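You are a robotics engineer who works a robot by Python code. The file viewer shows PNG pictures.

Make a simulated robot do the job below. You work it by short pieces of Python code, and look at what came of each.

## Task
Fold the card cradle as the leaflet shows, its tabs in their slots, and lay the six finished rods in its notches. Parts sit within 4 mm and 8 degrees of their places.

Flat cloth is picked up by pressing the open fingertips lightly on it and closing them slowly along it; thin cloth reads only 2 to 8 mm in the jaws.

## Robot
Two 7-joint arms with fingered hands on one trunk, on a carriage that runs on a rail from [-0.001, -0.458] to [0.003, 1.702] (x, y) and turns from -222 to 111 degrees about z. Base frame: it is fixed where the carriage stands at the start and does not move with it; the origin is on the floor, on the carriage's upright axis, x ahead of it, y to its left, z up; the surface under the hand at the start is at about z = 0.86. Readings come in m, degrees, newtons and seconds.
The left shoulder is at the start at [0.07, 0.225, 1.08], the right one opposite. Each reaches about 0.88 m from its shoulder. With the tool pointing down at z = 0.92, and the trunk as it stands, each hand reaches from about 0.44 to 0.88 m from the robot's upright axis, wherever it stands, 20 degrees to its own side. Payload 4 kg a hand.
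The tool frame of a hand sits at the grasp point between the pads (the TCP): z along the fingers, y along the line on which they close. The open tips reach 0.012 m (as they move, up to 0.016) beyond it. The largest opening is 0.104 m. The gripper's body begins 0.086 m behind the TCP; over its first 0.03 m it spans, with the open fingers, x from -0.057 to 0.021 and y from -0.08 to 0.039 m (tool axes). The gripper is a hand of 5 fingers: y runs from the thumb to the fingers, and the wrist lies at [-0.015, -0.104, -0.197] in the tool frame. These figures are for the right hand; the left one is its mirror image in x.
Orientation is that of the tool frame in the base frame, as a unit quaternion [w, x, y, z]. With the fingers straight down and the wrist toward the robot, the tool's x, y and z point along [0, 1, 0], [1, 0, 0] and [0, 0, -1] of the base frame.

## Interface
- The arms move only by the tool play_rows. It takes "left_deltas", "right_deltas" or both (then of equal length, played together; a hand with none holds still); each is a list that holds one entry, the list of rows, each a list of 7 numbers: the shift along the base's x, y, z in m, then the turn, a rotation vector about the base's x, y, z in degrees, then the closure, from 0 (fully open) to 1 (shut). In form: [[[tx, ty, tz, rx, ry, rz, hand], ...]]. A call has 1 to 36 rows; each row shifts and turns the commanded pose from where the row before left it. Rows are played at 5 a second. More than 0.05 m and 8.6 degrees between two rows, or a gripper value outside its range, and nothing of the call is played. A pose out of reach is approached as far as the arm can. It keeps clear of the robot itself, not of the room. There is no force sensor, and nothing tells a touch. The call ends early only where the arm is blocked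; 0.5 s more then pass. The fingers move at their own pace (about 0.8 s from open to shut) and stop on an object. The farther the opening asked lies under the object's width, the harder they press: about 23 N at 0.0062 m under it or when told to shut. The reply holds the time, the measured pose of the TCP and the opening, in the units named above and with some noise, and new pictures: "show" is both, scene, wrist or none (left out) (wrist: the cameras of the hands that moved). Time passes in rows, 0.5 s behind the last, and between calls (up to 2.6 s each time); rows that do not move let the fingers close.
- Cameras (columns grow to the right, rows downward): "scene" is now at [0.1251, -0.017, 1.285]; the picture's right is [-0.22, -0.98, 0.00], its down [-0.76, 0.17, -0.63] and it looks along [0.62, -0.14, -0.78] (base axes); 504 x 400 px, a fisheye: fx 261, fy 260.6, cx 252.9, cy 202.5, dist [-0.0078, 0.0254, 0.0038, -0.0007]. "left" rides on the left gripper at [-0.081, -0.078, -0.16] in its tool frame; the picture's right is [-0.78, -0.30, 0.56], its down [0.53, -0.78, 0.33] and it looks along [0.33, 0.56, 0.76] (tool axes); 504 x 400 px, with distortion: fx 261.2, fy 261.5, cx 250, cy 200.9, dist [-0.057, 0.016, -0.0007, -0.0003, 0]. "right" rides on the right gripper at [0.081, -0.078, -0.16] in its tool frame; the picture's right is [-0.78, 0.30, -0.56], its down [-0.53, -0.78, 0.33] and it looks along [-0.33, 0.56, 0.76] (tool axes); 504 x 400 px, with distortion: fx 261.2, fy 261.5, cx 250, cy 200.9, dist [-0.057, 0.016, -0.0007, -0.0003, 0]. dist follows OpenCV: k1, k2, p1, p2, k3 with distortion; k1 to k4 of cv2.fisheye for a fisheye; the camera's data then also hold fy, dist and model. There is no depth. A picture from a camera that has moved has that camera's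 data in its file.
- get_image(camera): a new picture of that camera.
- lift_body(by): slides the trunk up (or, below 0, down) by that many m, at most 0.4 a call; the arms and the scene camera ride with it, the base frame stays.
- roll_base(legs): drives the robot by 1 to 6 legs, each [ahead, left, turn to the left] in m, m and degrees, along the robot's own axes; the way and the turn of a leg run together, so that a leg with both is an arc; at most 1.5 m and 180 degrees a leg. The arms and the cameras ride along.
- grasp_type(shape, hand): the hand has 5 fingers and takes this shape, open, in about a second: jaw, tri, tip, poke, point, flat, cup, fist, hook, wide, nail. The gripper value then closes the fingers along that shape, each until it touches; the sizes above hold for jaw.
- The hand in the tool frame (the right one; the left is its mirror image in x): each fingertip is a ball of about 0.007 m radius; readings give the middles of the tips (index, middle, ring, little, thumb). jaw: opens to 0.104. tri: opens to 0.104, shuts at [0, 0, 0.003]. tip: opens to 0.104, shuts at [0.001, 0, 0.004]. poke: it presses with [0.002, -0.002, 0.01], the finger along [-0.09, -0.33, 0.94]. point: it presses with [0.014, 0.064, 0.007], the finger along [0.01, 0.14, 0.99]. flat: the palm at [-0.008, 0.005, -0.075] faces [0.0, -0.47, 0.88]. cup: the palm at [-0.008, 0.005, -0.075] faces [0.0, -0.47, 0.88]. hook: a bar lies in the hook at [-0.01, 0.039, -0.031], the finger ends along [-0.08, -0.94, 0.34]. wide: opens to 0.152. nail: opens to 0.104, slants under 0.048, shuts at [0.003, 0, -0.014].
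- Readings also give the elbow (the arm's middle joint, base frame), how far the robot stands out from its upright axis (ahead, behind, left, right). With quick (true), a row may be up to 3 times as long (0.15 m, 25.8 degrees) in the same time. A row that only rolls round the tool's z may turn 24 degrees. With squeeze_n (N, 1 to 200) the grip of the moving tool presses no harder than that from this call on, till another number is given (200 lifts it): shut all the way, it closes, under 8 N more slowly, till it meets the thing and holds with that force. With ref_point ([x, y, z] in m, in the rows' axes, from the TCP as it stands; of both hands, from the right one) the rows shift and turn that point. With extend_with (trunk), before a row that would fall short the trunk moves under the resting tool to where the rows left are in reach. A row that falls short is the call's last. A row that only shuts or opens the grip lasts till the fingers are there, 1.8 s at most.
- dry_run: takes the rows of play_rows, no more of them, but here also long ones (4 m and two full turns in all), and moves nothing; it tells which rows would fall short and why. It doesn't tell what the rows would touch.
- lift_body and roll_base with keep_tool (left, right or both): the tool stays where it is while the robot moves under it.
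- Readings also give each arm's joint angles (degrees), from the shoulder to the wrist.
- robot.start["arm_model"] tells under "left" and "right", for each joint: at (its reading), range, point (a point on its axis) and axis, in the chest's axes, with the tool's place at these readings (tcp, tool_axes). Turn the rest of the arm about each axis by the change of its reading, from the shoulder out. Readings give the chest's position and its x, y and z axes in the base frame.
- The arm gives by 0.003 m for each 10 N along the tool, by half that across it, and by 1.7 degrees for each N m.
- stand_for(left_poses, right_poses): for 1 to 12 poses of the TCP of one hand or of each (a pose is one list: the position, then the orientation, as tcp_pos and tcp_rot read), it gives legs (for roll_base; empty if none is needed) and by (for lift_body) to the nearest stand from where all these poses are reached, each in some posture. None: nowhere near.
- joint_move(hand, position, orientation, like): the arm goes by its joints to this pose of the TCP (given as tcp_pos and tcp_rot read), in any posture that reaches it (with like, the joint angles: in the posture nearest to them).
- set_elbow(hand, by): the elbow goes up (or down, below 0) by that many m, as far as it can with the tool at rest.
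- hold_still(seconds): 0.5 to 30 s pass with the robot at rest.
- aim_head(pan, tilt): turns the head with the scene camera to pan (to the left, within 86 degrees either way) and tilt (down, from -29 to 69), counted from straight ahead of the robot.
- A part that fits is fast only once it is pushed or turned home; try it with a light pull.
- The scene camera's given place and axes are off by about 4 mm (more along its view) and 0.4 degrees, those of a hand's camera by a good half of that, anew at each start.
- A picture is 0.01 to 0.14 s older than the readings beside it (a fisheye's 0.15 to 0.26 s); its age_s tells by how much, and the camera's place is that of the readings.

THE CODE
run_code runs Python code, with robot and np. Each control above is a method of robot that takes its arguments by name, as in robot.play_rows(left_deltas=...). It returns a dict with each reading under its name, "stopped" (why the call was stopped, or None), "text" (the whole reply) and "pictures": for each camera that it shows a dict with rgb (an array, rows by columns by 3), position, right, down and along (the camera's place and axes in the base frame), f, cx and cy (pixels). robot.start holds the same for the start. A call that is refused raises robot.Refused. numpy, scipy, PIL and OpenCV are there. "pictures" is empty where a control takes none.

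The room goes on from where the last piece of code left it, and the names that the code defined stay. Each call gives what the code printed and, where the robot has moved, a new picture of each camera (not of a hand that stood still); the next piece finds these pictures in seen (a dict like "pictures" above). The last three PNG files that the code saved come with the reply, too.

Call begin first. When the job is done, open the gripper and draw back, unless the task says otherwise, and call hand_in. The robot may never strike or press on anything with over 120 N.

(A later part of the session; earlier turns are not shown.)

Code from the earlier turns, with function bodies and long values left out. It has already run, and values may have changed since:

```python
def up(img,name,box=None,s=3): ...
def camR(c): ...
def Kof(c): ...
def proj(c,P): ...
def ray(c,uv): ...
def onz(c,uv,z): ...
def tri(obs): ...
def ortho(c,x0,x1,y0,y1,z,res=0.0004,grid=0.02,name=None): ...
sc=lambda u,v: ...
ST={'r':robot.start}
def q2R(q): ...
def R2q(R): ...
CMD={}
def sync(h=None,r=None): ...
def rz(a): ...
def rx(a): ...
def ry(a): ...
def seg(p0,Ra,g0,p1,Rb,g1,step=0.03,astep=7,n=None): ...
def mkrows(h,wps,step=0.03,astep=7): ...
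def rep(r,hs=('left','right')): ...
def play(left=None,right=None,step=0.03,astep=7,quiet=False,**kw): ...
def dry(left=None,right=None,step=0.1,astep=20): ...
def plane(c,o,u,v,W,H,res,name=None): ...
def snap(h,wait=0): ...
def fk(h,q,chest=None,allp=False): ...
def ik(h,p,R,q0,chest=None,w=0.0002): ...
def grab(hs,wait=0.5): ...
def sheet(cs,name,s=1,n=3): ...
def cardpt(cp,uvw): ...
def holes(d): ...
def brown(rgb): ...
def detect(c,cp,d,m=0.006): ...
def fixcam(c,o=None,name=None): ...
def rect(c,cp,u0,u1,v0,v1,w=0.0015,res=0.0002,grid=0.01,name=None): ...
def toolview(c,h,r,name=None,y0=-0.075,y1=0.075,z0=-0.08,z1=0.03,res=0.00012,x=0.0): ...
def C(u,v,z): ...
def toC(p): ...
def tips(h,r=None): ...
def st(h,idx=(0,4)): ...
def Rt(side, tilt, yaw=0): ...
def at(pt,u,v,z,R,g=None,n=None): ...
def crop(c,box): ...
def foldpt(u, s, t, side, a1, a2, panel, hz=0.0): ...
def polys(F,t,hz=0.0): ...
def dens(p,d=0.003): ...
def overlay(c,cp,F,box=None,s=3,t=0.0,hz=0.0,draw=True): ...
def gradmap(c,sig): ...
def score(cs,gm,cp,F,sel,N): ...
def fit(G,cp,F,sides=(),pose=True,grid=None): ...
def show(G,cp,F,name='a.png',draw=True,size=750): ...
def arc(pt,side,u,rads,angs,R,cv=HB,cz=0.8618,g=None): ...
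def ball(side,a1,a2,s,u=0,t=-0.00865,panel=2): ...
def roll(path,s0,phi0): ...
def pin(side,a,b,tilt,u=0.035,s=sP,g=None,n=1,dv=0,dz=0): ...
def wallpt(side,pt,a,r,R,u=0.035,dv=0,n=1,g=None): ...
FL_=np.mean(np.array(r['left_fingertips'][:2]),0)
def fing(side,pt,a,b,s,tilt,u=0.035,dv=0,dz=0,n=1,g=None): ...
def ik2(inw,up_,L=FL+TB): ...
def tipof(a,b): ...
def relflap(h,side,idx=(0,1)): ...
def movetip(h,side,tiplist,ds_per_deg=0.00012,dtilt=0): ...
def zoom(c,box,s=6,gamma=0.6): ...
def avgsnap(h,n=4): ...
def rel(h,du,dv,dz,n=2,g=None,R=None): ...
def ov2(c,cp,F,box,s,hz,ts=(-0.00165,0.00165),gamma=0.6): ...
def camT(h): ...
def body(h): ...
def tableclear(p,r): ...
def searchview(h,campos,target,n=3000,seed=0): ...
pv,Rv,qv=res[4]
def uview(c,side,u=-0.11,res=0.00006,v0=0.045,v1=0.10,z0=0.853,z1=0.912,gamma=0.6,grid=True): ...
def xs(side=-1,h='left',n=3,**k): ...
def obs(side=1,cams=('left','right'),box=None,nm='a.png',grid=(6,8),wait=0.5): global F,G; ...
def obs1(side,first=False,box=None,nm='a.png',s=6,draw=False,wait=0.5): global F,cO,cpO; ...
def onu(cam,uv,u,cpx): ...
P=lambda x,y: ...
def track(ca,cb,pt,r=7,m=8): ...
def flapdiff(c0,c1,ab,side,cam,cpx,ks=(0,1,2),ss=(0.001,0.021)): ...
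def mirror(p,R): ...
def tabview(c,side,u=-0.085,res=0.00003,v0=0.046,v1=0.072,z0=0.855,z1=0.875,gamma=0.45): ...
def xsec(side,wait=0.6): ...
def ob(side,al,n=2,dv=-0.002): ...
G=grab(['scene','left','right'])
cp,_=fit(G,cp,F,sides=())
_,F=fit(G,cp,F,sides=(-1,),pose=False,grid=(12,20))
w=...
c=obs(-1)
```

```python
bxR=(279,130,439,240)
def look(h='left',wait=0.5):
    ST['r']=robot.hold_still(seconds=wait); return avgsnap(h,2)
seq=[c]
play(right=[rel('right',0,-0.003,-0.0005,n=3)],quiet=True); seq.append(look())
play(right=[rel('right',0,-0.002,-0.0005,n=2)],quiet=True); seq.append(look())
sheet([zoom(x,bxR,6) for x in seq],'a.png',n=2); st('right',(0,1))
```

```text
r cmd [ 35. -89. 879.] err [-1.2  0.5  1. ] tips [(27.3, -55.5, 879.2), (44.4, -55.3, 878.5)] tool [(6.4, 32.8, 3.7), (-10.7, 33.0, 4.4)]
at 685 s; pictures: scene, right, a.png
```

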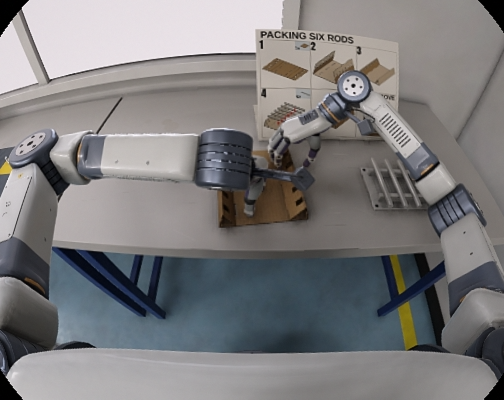

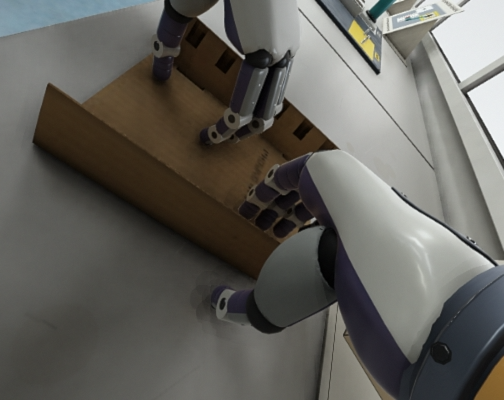

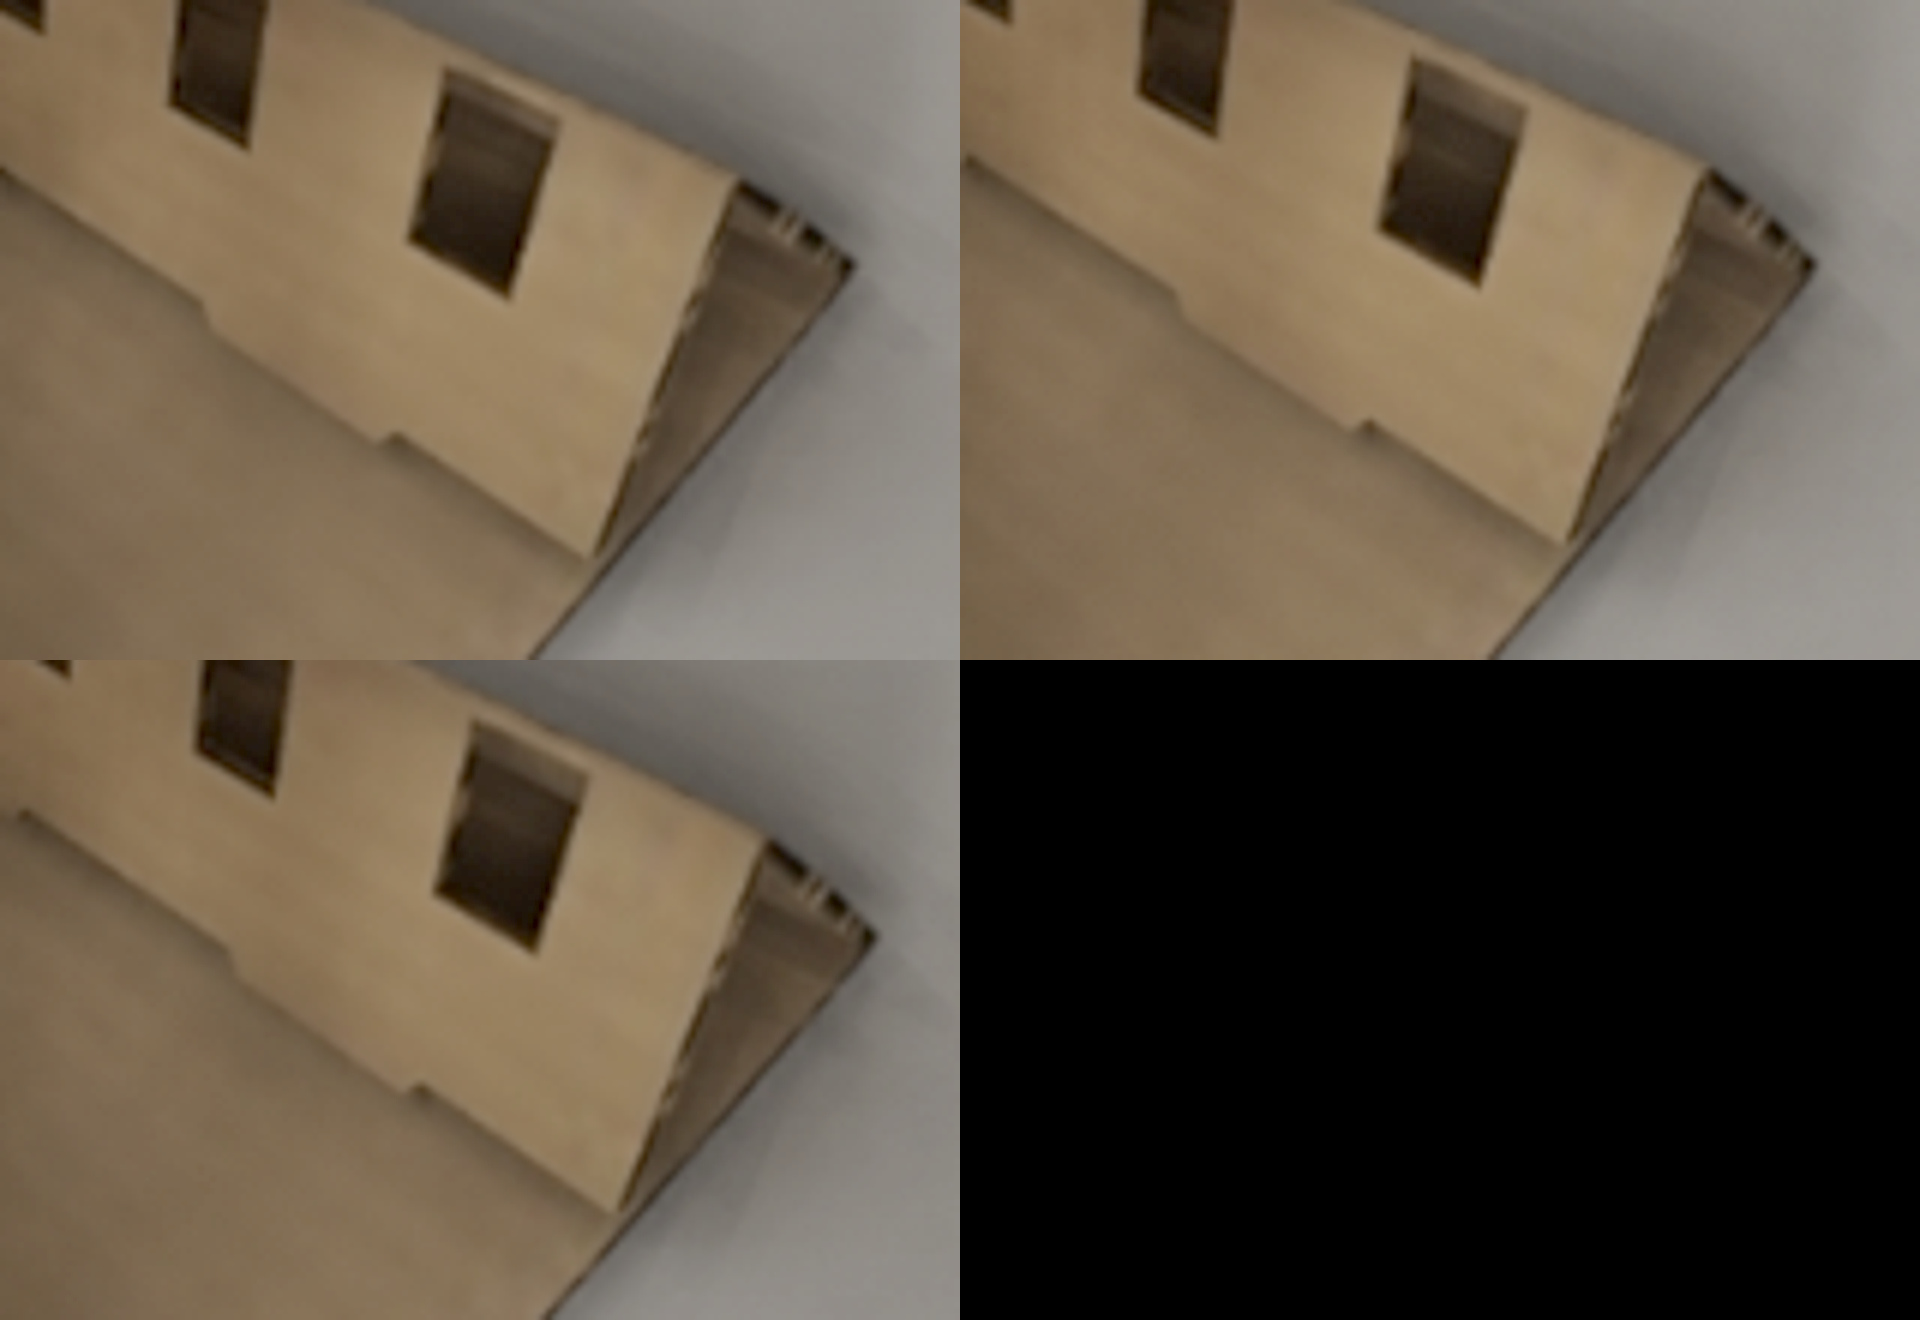

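```python
G=grab(['scene','left','right']); F[-1]=[105.5,128]
cp,_=fit(G,cp,F,sides=()); st('right',(0,1,2,4))
p0=CMD['right']['p'].copy(); yv=CMD['right']['R'].apply([0,1,0]); w=[]
for g in np.linspace(0.53,0.71,7):
    w.append((p0+yv*(g-0.5)*0.0545+[0,0,-0.001*(g-0.5)/0.21],None,float(g),1))
play(right=w,quiet=True,squeeze_n=18); seq=[look()]; st('right',(0,1,2,4))
sheet([zoom(seq[0],(204,40,454,250),5)],'a.png',n=2)
```

```text
fit [0.52   0.1202 6.9582 0.8618] {-1: [105.5, 128.0], 1: [104, 136]} 0.667
r cmd [ 37. -86. 879.] err [-1.2  0.3  1. ] tips [(28.6, -52.9, 879.2), (45.7, -52.2, 878.5), (61.5, -51.4, 881.4), (36.0, -119.9, 873.5)] tool [(6.4, 32.8, 3.7), (-10.7, 33.0, 4.4), (-26.5, 33.6, 1.6), (0.7, -34.7, 3.5)]
r cmd [ 36.7 -74.6 879. ] err [ 0.4 -0.4  0.7] tips [(30.1, -52.7, 877.8), (47.8, -52.4, 878.3), (63.2, -47.8, 881.8), (37.0, -94.9, 875.7)] tool [(6.5, 22.2, 3.8), (-11.2, 22.1, 3.3), (-26.7, 26.6, 0.2), (0.7, -20.2, 2.3)]
at 688 s; pictures: scene, right, a.png
```

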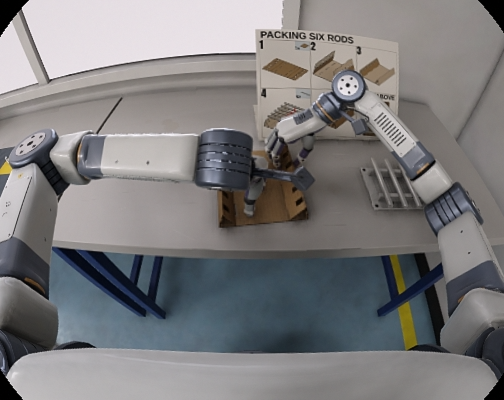

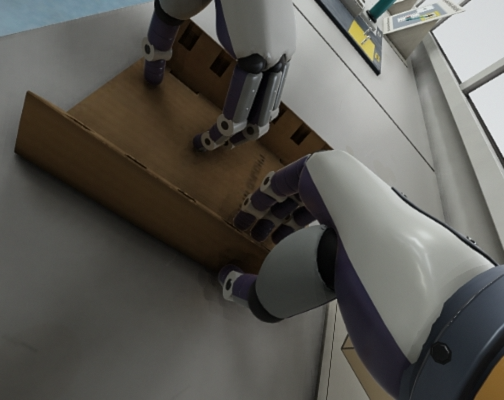

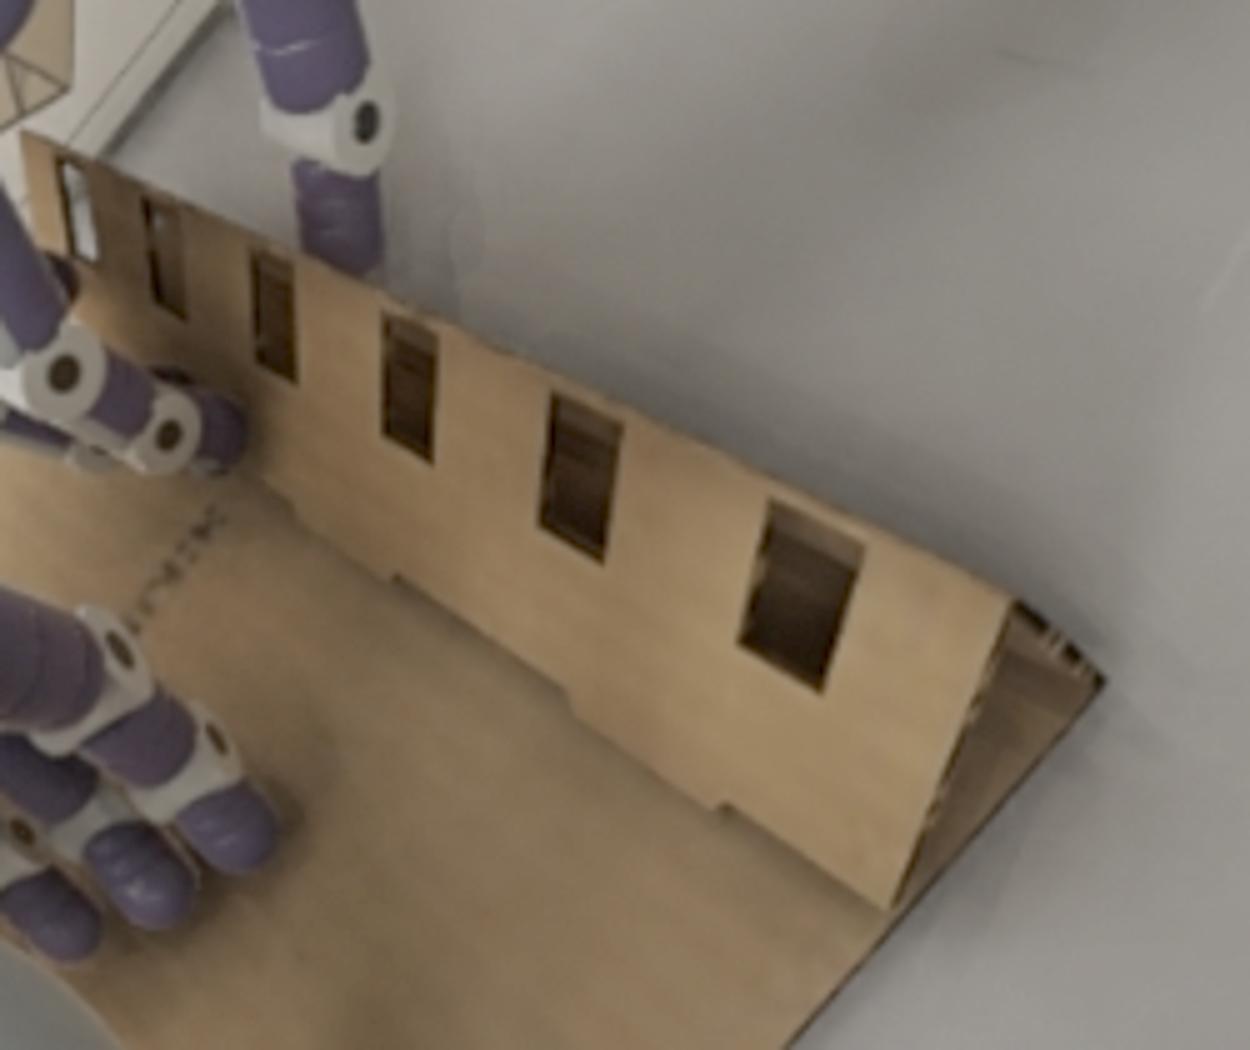

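```python
for g,dv in ((0.75,-0.001),(0.79,-0.001),(0.83,-0.0005)):
    play(right=[rel('right',0,dv,-0.0005,n=3,g=g)],quiet=True); seq.append(look()); print(ST['r']['right_gripper_width'],end=' '); st('right',(0,1,4))
sheet([zoom(x,bxR,6) for x in seq],'a.png',n=2)
```

```text
0.0274 r cmd [ 36.7 -75.6 878.5] err [-0.1 -0.3  0.8] tips [(30.1, -54.1, 877.2), (47.3, -53.2, 877.9), (36.8, -92.3, 876.0)] tool [(6.0, 21.6, 4.0), (-11.2, 22.1, 3.3), (0.3, -16.7, 1.9)]
0.0276 r cmd [ 36.7 -76.6 878. ] err [-0.   0.6  1.1] tips [(30.2, -54.2, 877.0), (47.4, -54.4, 877.0), (36.9, -92.4, 875.8)] tool [(6.0, 21.6, 4.0), (-11.2, 21.0, 3.9), (0.3, -16.7, 1.9)]
0.0276 r cmd [ 36.7 -77.1 877.5] err [-0.   1.1  1.6] tips [(30.2, -54.2, 877.0), (47.4, -54.4, 877.0), (36.9, -92.4, 875.8)] tool [(6.0, 21.6, 4.0), (-11.2, 21.0, 3.9), (0.3, -16.7, 1.9)]
at 693 s; pictures: scene, a.png
```

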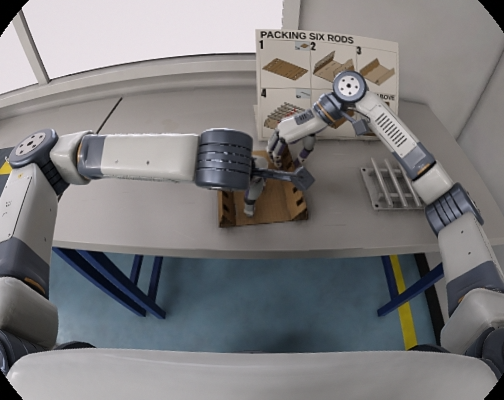

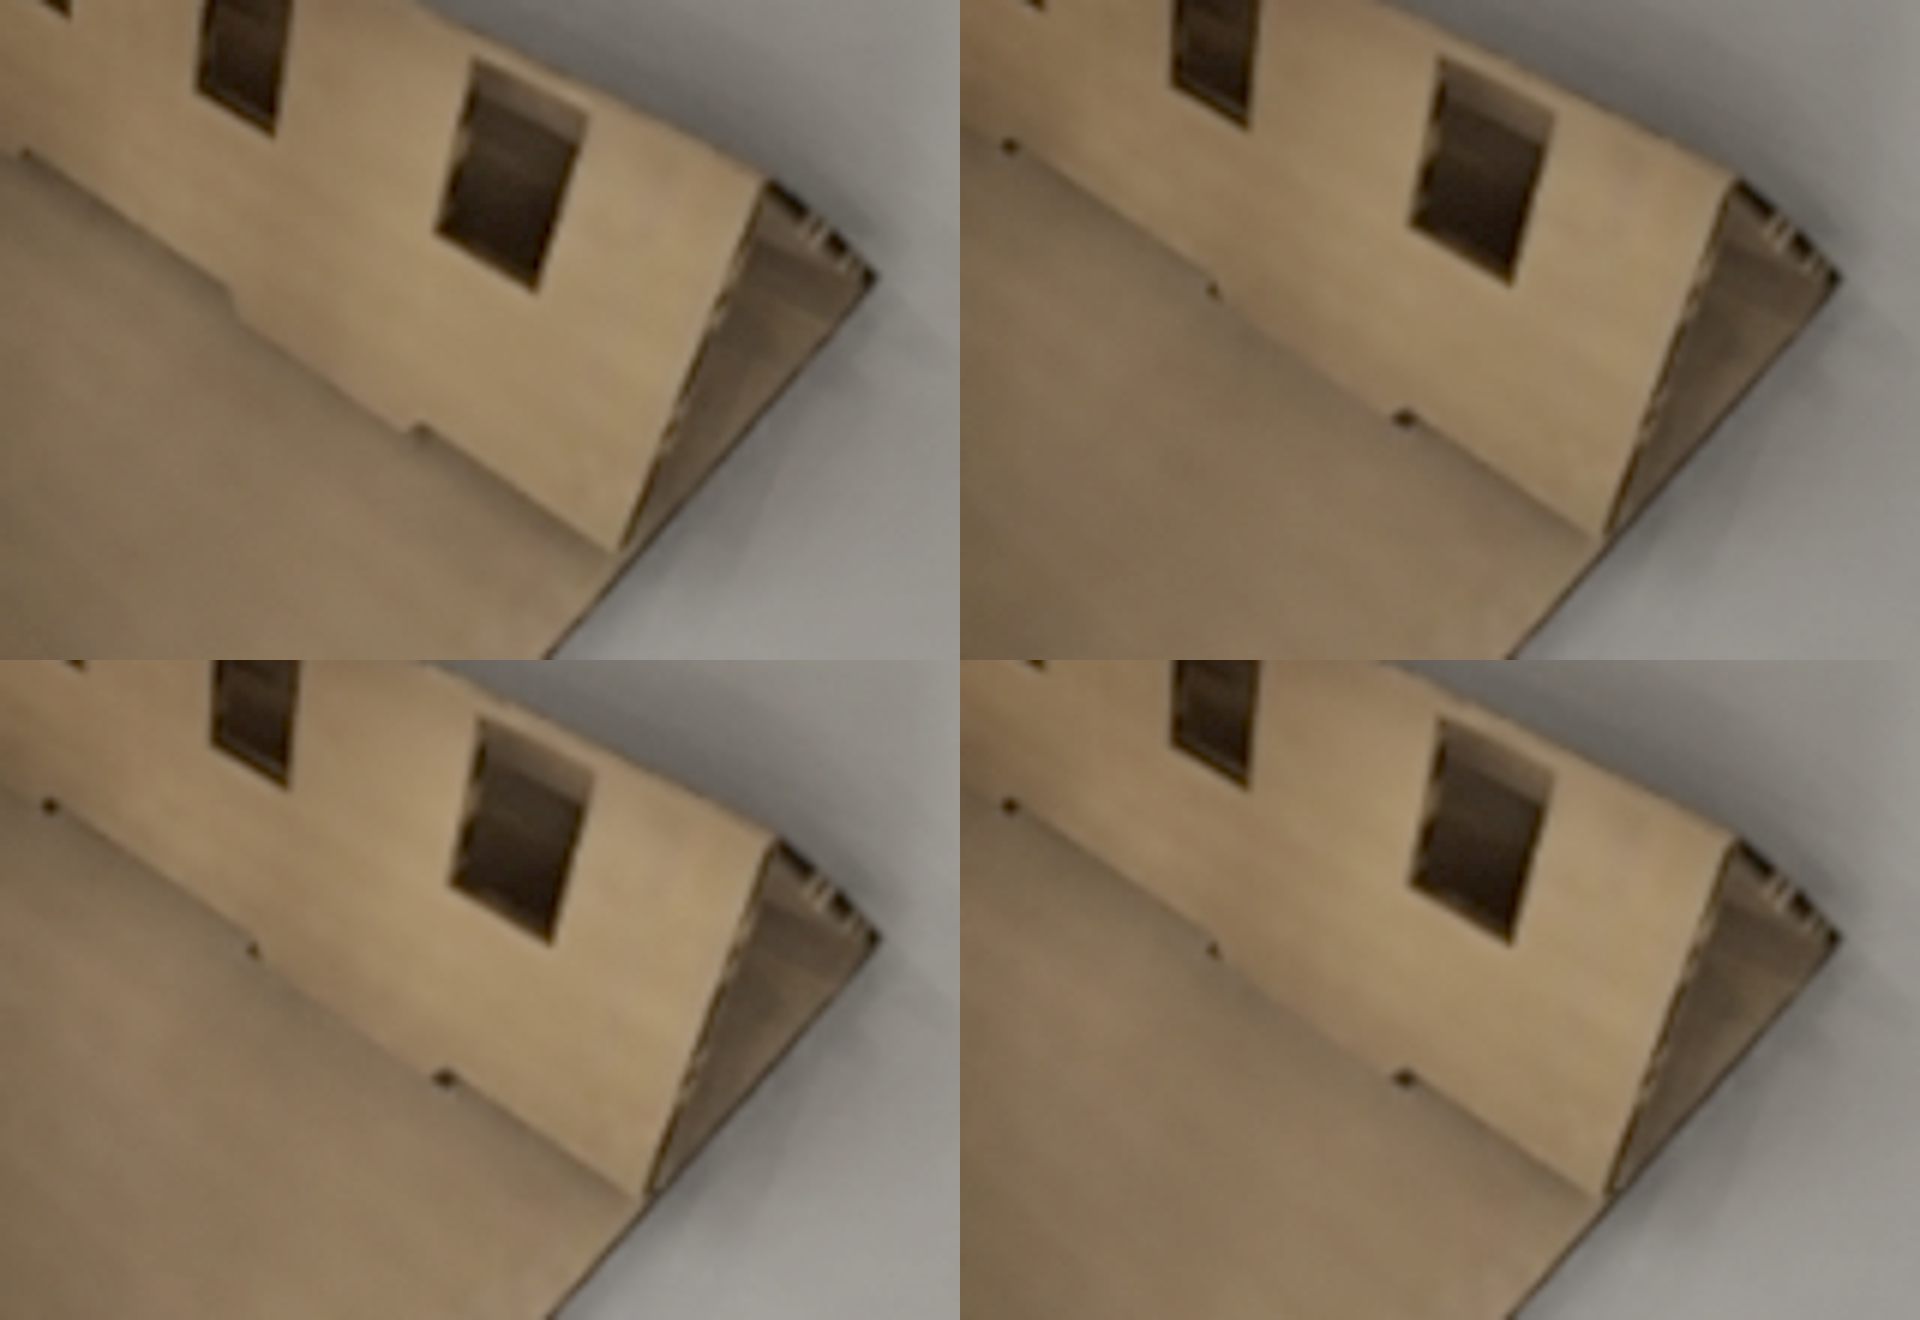

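```python
seq=seq[-1:]
for g in (0.89,0.94):
    play(right=[rel('right',0,0,0,n=3,g=g)],quiet=True); seq.append(look(wait=1)); print(ST['r']['right_gripper_width'],end=' '); st('right',(0,1,4))
sheet([zoom(x,bxR,6) for x in seq],'a.png',n=2)
```

```text
0.0276 r cmd [ 36.7 -77.1 877.5] err [-0.   1.1  1.6] tips [(30.2, -54.2, 877.0), (47.4, -54.4, 877.0), (36.9, -92.4, 875.8)] tool [(6.0, 21.6, 4.0), (-11.2, 21.0, 3.9), (0.3, -16.7, 1.9)]
0.0276 r cmd [ 36.7 -77.1 877.5] err [-0.   1.1  1.6] tips [(30.2, -54.2, 877.0), (47.4, -54.4, 877.0), (36.9, -92.4, 875.8)] tool [(6.0, 21.6, 4.0), (-11.2, 21.0, 3.9), (0.3, -16.7, 1.9)]
at 696 s; pictures: scene, a.png
```

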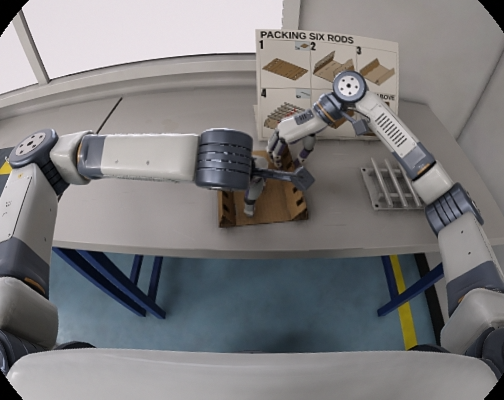

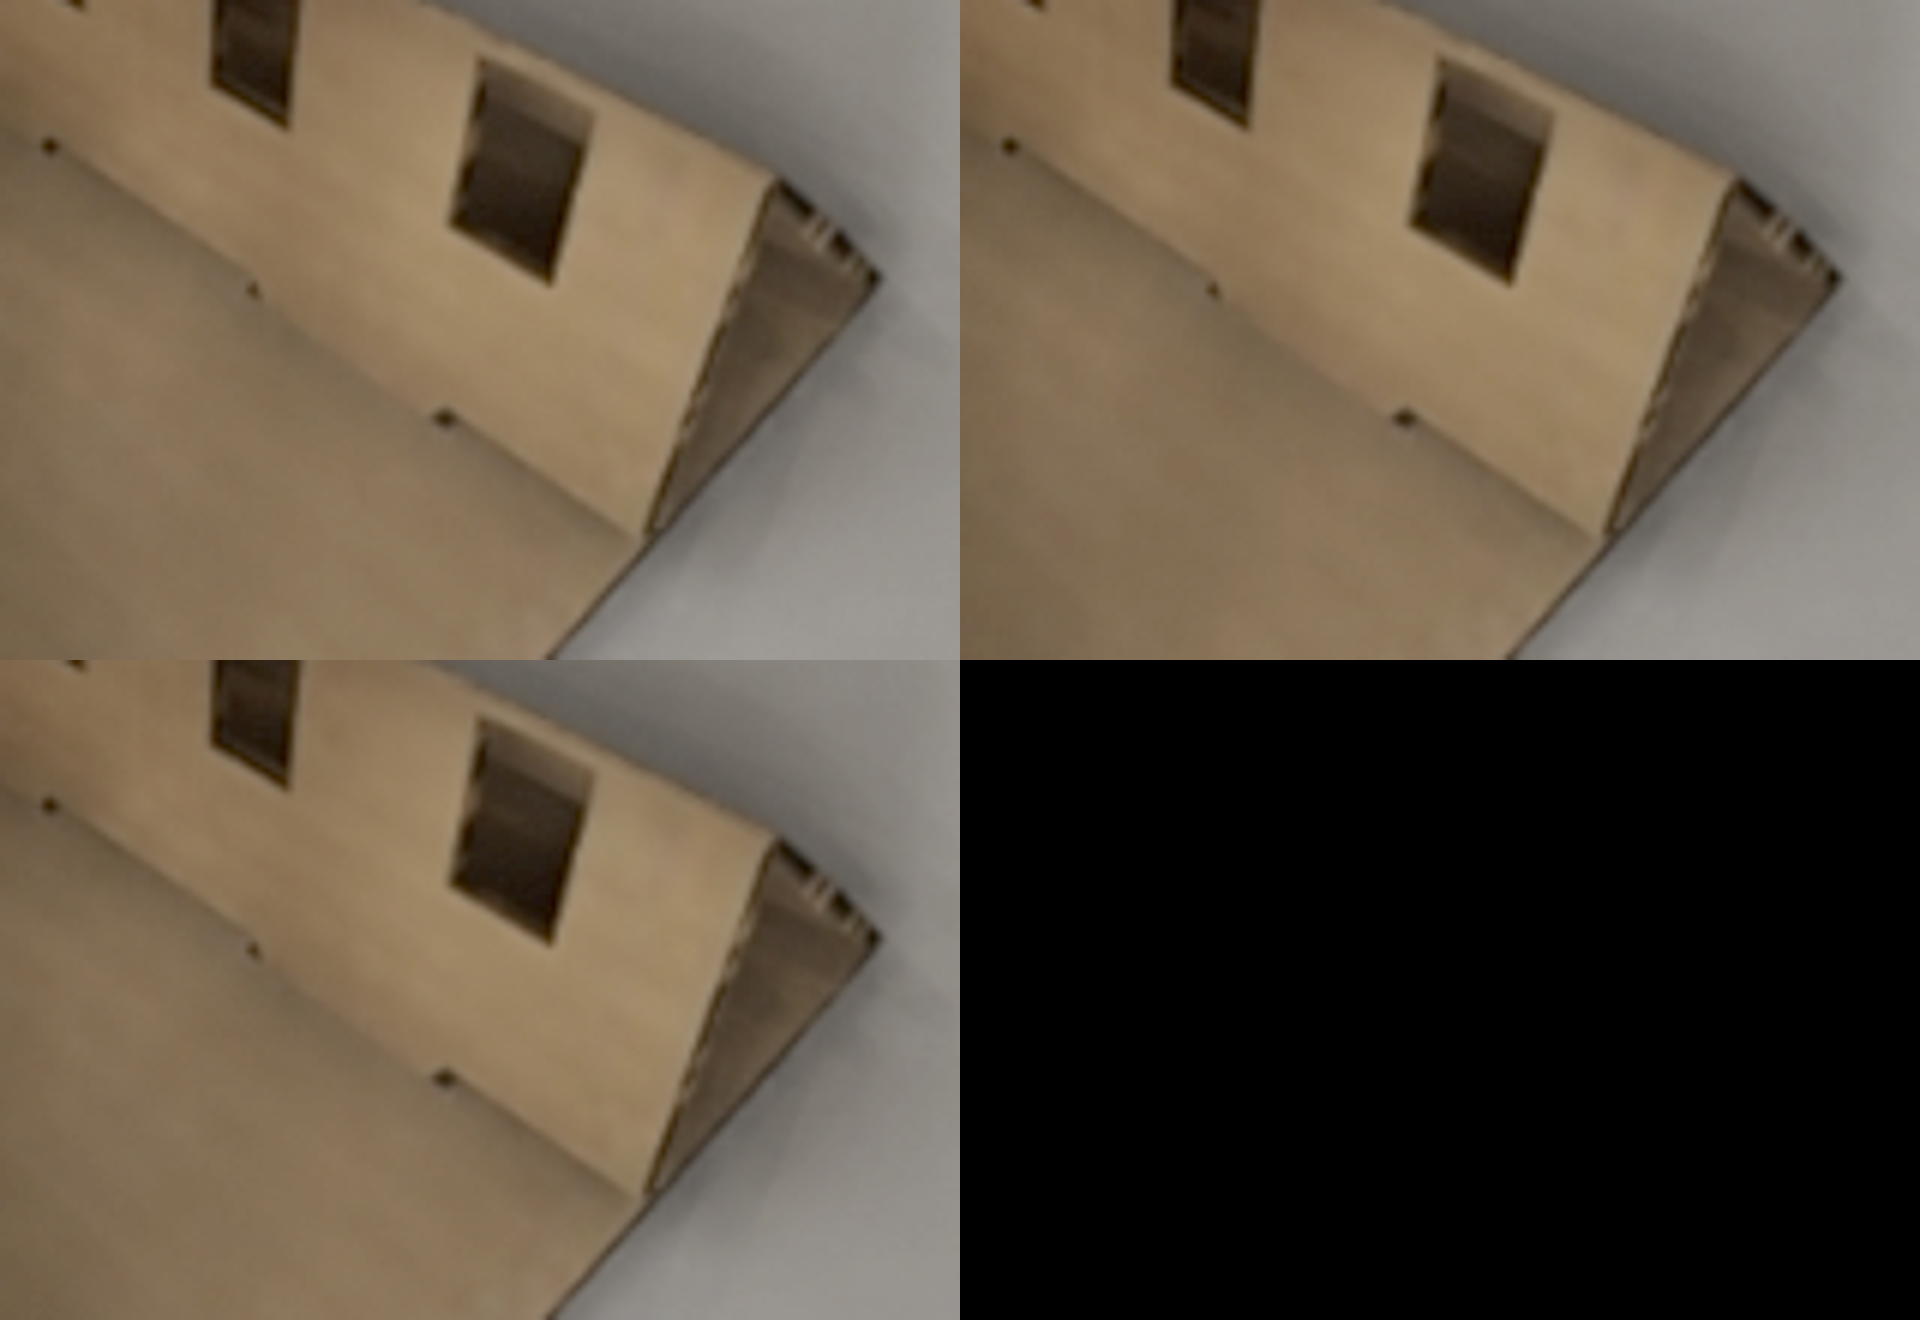

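```python
seq=seq[-1:]
play(right=[rel('right',0,0,0,n=2,g=0.78),rel('right',0,0.0005,0,n=2,g=0.72),rel('right',0,0.001,0,n=2,g=0.66),rel('right',0,0.002,0,n=2,g=0.58)],quiet=True)
seq.append(look()); st('right',(0,1,4))
sheet([zoom(x,bxR,6) for x in seq],'a.png',n=2)
```

```text
r cmd [ 36.7 -75.1 877.5] err [ 0.5 -0.5 -1.1] tips [(30.7, -45.7, 875.4), (47.3, -46.3, 875.3), (37.8, -105.5, 870.8)] tool [(5.8, 29.8, 3.6), (-10.7, 28.8, 3.6), (0.2, -30.3, 3.0)]
at 699 s; pictures: scene, right, a.png
```

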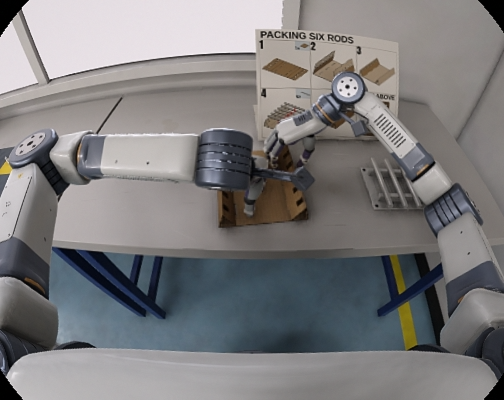

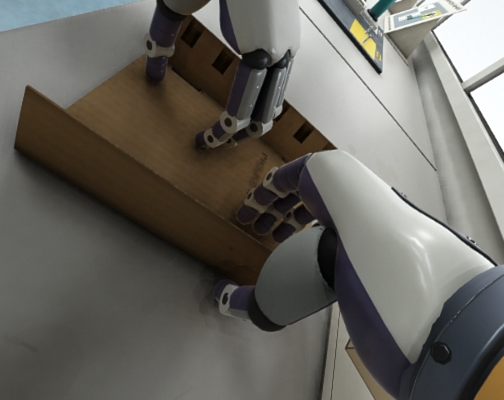

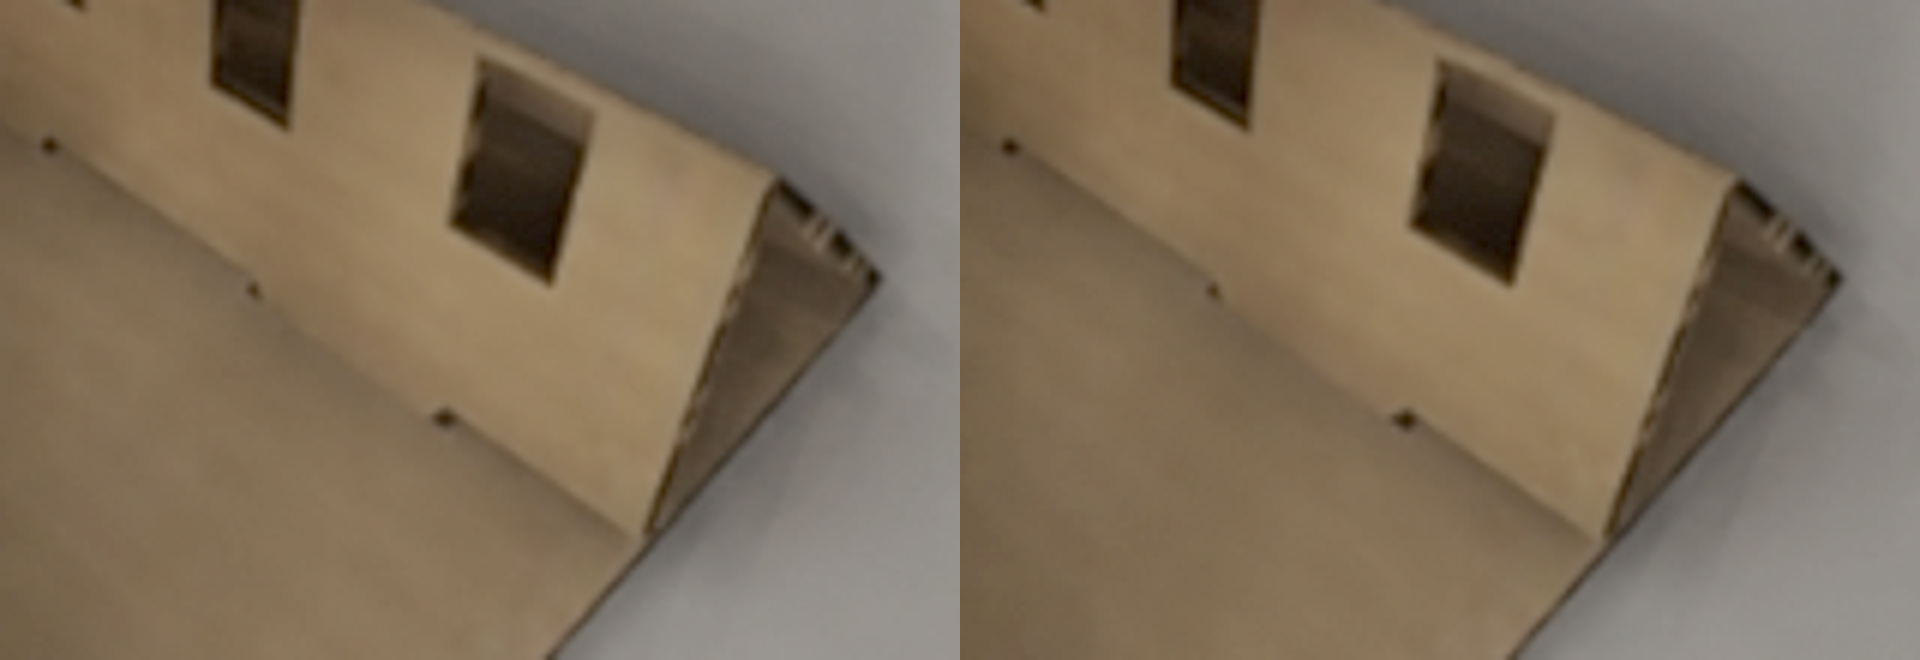

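```python
play(left=[rel('left',0,-0.002,0.012,n=2),rel('left',0,-0.005,0.04,n=2),rel('left',-0.01,-0.005,0.13,n=4)],quiet=True,squeeze_n=200); sync('left')
R6=Rt(-1,6)
play(right=[rel('right',0,0,0.003,n=1),(C(0.07,-0.075,0.881),R6,0.58,4),(C(0.07,-0.075,0.877),R6,0.58,2)],quiet=True); st('right',(0,1,2,4))
RvC=rz(-4.27)*Rv
Rl_=rz(cp[2])*RvC; pl_=C(-0.022,-0.039,0.944)
w=[(pl_+[-0.02,0,0.11],Rl_,0.45,None),(pl_+[0,0,0.04],Rl_,0.45,3),(pl_,Rl_,0.45,4)]
print(dry(left=w)['text'][:500])
play(left=w[:1])
```

```text
r cmd [ 70. -75. 877.] err [ 1.  -0.3  0.3] tips [(65.1, -45.3, 876.9), (81.6, -46.2, 876.7), (98.8, -46.6, 880.5), (70.8, -105.1, 871.1)] tool [(5.8, 29.8, 3.6), (-10.7, 28.8, 3.6), (-27.9, 28.8, -0.2), (0.2, -30.3, 3.0)]
every row is in reach
left fingertips at the last pose, as now bent (base frame): [[0.528, 0.051, 0.941], [0.53, 0.055, 0.958], [0.528, 0.056, 0.976], [0.522, 0.05, 0.992], [0.484, 0.108, 0.94]]
left p [0.4823 0.0791 1.0543] err_mm [-0.6  0.3  0.3] rot [-0.1  0.1  0.4] w 0.0571 J [118.7, -3.5, -104.8, 119.7, 36.7, -108.8, 43.9] elb [0.3671, 0.3165, 1.2397]
at 706 s; pictures: scene, right, left
```

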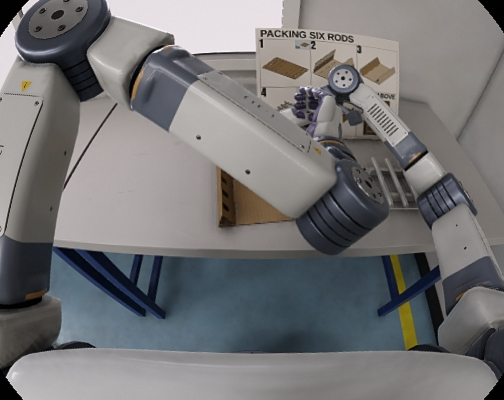

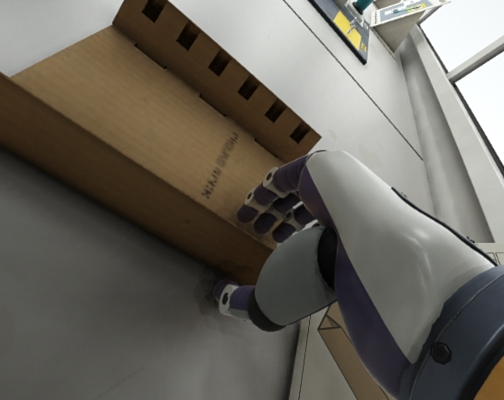

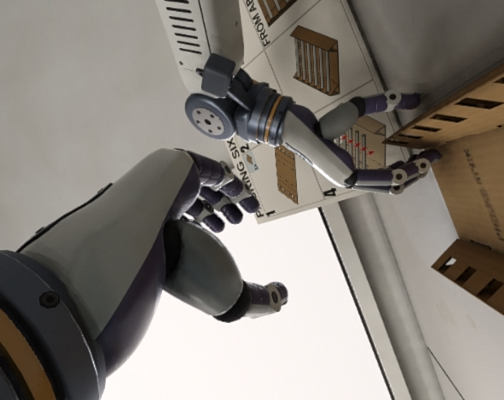

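```python
play(left=w[1:],right=[rel('right',0,0,-0.0015,n=2)],quiet=True)
X=[xsec(-1)]; st('right',(0,1,4))
for g,f in ((0.74,6),(0.81,6),(0.87,11)):
    play(right=[rel('right',0,0,0,n=3,g=g)],quiet=True,squeeze_n=f)
    X.append(xsec(-1)); print(g,ST['r']['right_gripper_width'],end=' '); st('right',(0,1,4))
sheet(X,'a.png',n=2)
```

```text
r cmd [ 70.  -75.  875.5] err [ 1.2 -1.   1.7] tips [(65.4, -46.0, 876.7), (81.9, -47.0, 876.6), (71.0, -105.8, 871.1)] tool [(5.8, 29.8, 3.6), (-10.7, 28.8, 3.6), (0.2, -30.3, 3.0)]
0.74 0.028 r cmd [ 70.  -75.  875.5] err [-0.3 -1.5  0.8] tips [(63.8, -55.1, 874.8), (80.4, -55.0, 874.8), (70.0, -96.3, 871.3)] tool [(5.9, 21.2, 3.7), (-10.7, 21.2, 3.7), (-0.2, -20.2, 2.9)]
0.81 0.0273 r cmd [ 70.  -75.  875.5] err [-0.3 -1.4  0.9] tips [(63.8, -55.0, 875.0), (80.4, -54.9, 875.0), (70.0, -96.2, 871.4)] tool [(5.9, 21.2, 3.7), (-10.7, 21.2, 3.7), (-0.2, -20.2, 2.9)]
0.87 0.0263 r cmd [ 70.  -75.  875.5] err [-0.6 -1.5  1. ] tips [(64.6, -56.3, 873.9), (80.1, -55.0, 875.1), (69.7, -96.3, 871.5)] tool [(4.8, 19.8, 4.7), (-10.7, 21.2, 3.7), (-0.2, -20.2, 2.9)]
at 714 s; pictures: scene, right, left, a.png
```

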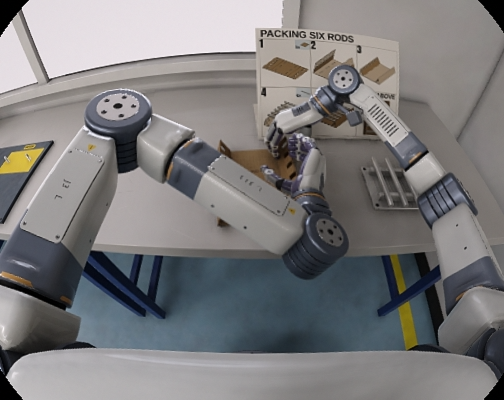

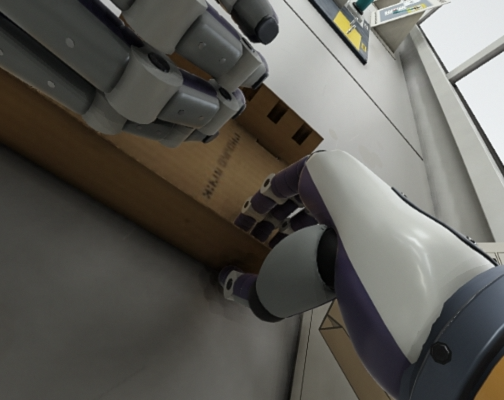

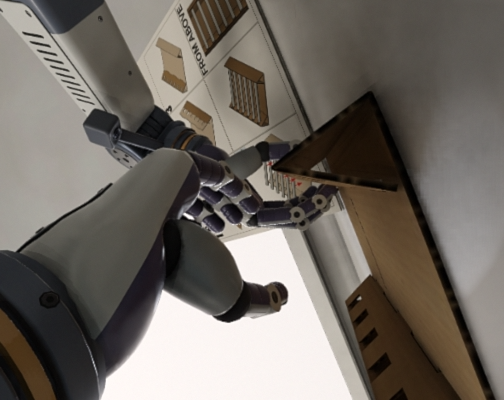

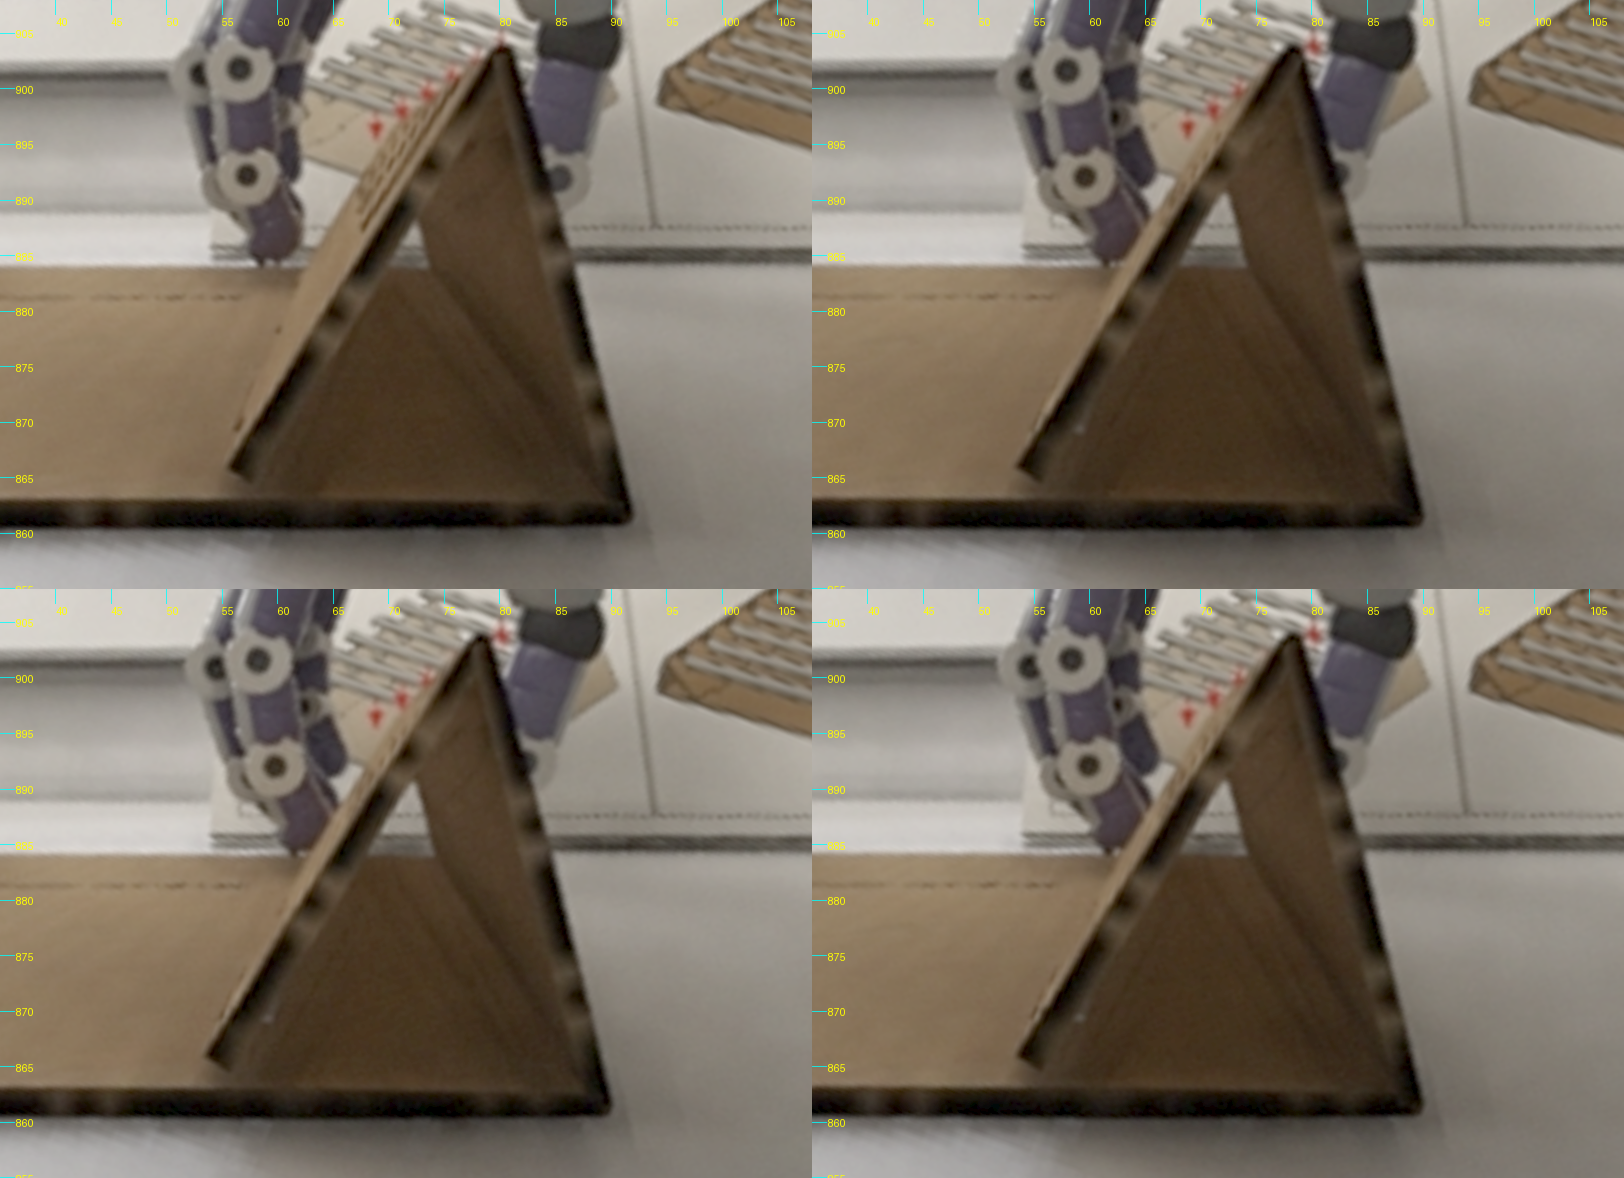

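```python
X=X[-1:]
for g,f in ((0.90,15),(0.93,18),(0.96,21)):
    play(right=[rel('right',0,0,0,n=3,g=g)],quiet=True,squeeze_n=f)
    X.append(xsec(-1)); print(g,ST['r']['right_gripper_width'],end=' '); st('right',(0,1,4))
    if ST['r']['right_gripper_width']<0.0235: break
sheet(X,'a.png',n=2)
```

```text
0.9 0.0247 r cmd [ 70.  -75.  875.5] err [-0.5 -1.7  1.1] tips [(63.6, -56.5, 874.5), (80.6, -56.2, 874.3), (69.2, -95.3, 873.1)] tool [(5.8, 19.9, 4.2), (-11.2, 20.1, 4.5), (0.3, -18.9, 1.5)]
0.93 0.0233 r cmd [ 70.  -75.  875.5] err [-0.3 -1.5  0.8] tips [(63.9, -56.3, 874.2), (80.9, -56.0, 873.9), (69.3, -94.6, 871.8)] tool [(5.8, 19.9, 4.2), (-11.2, 20.1, 4.5), (0.5, -18.4, 2.6)]
at 717 s; pictures: scene, right, a.png
```

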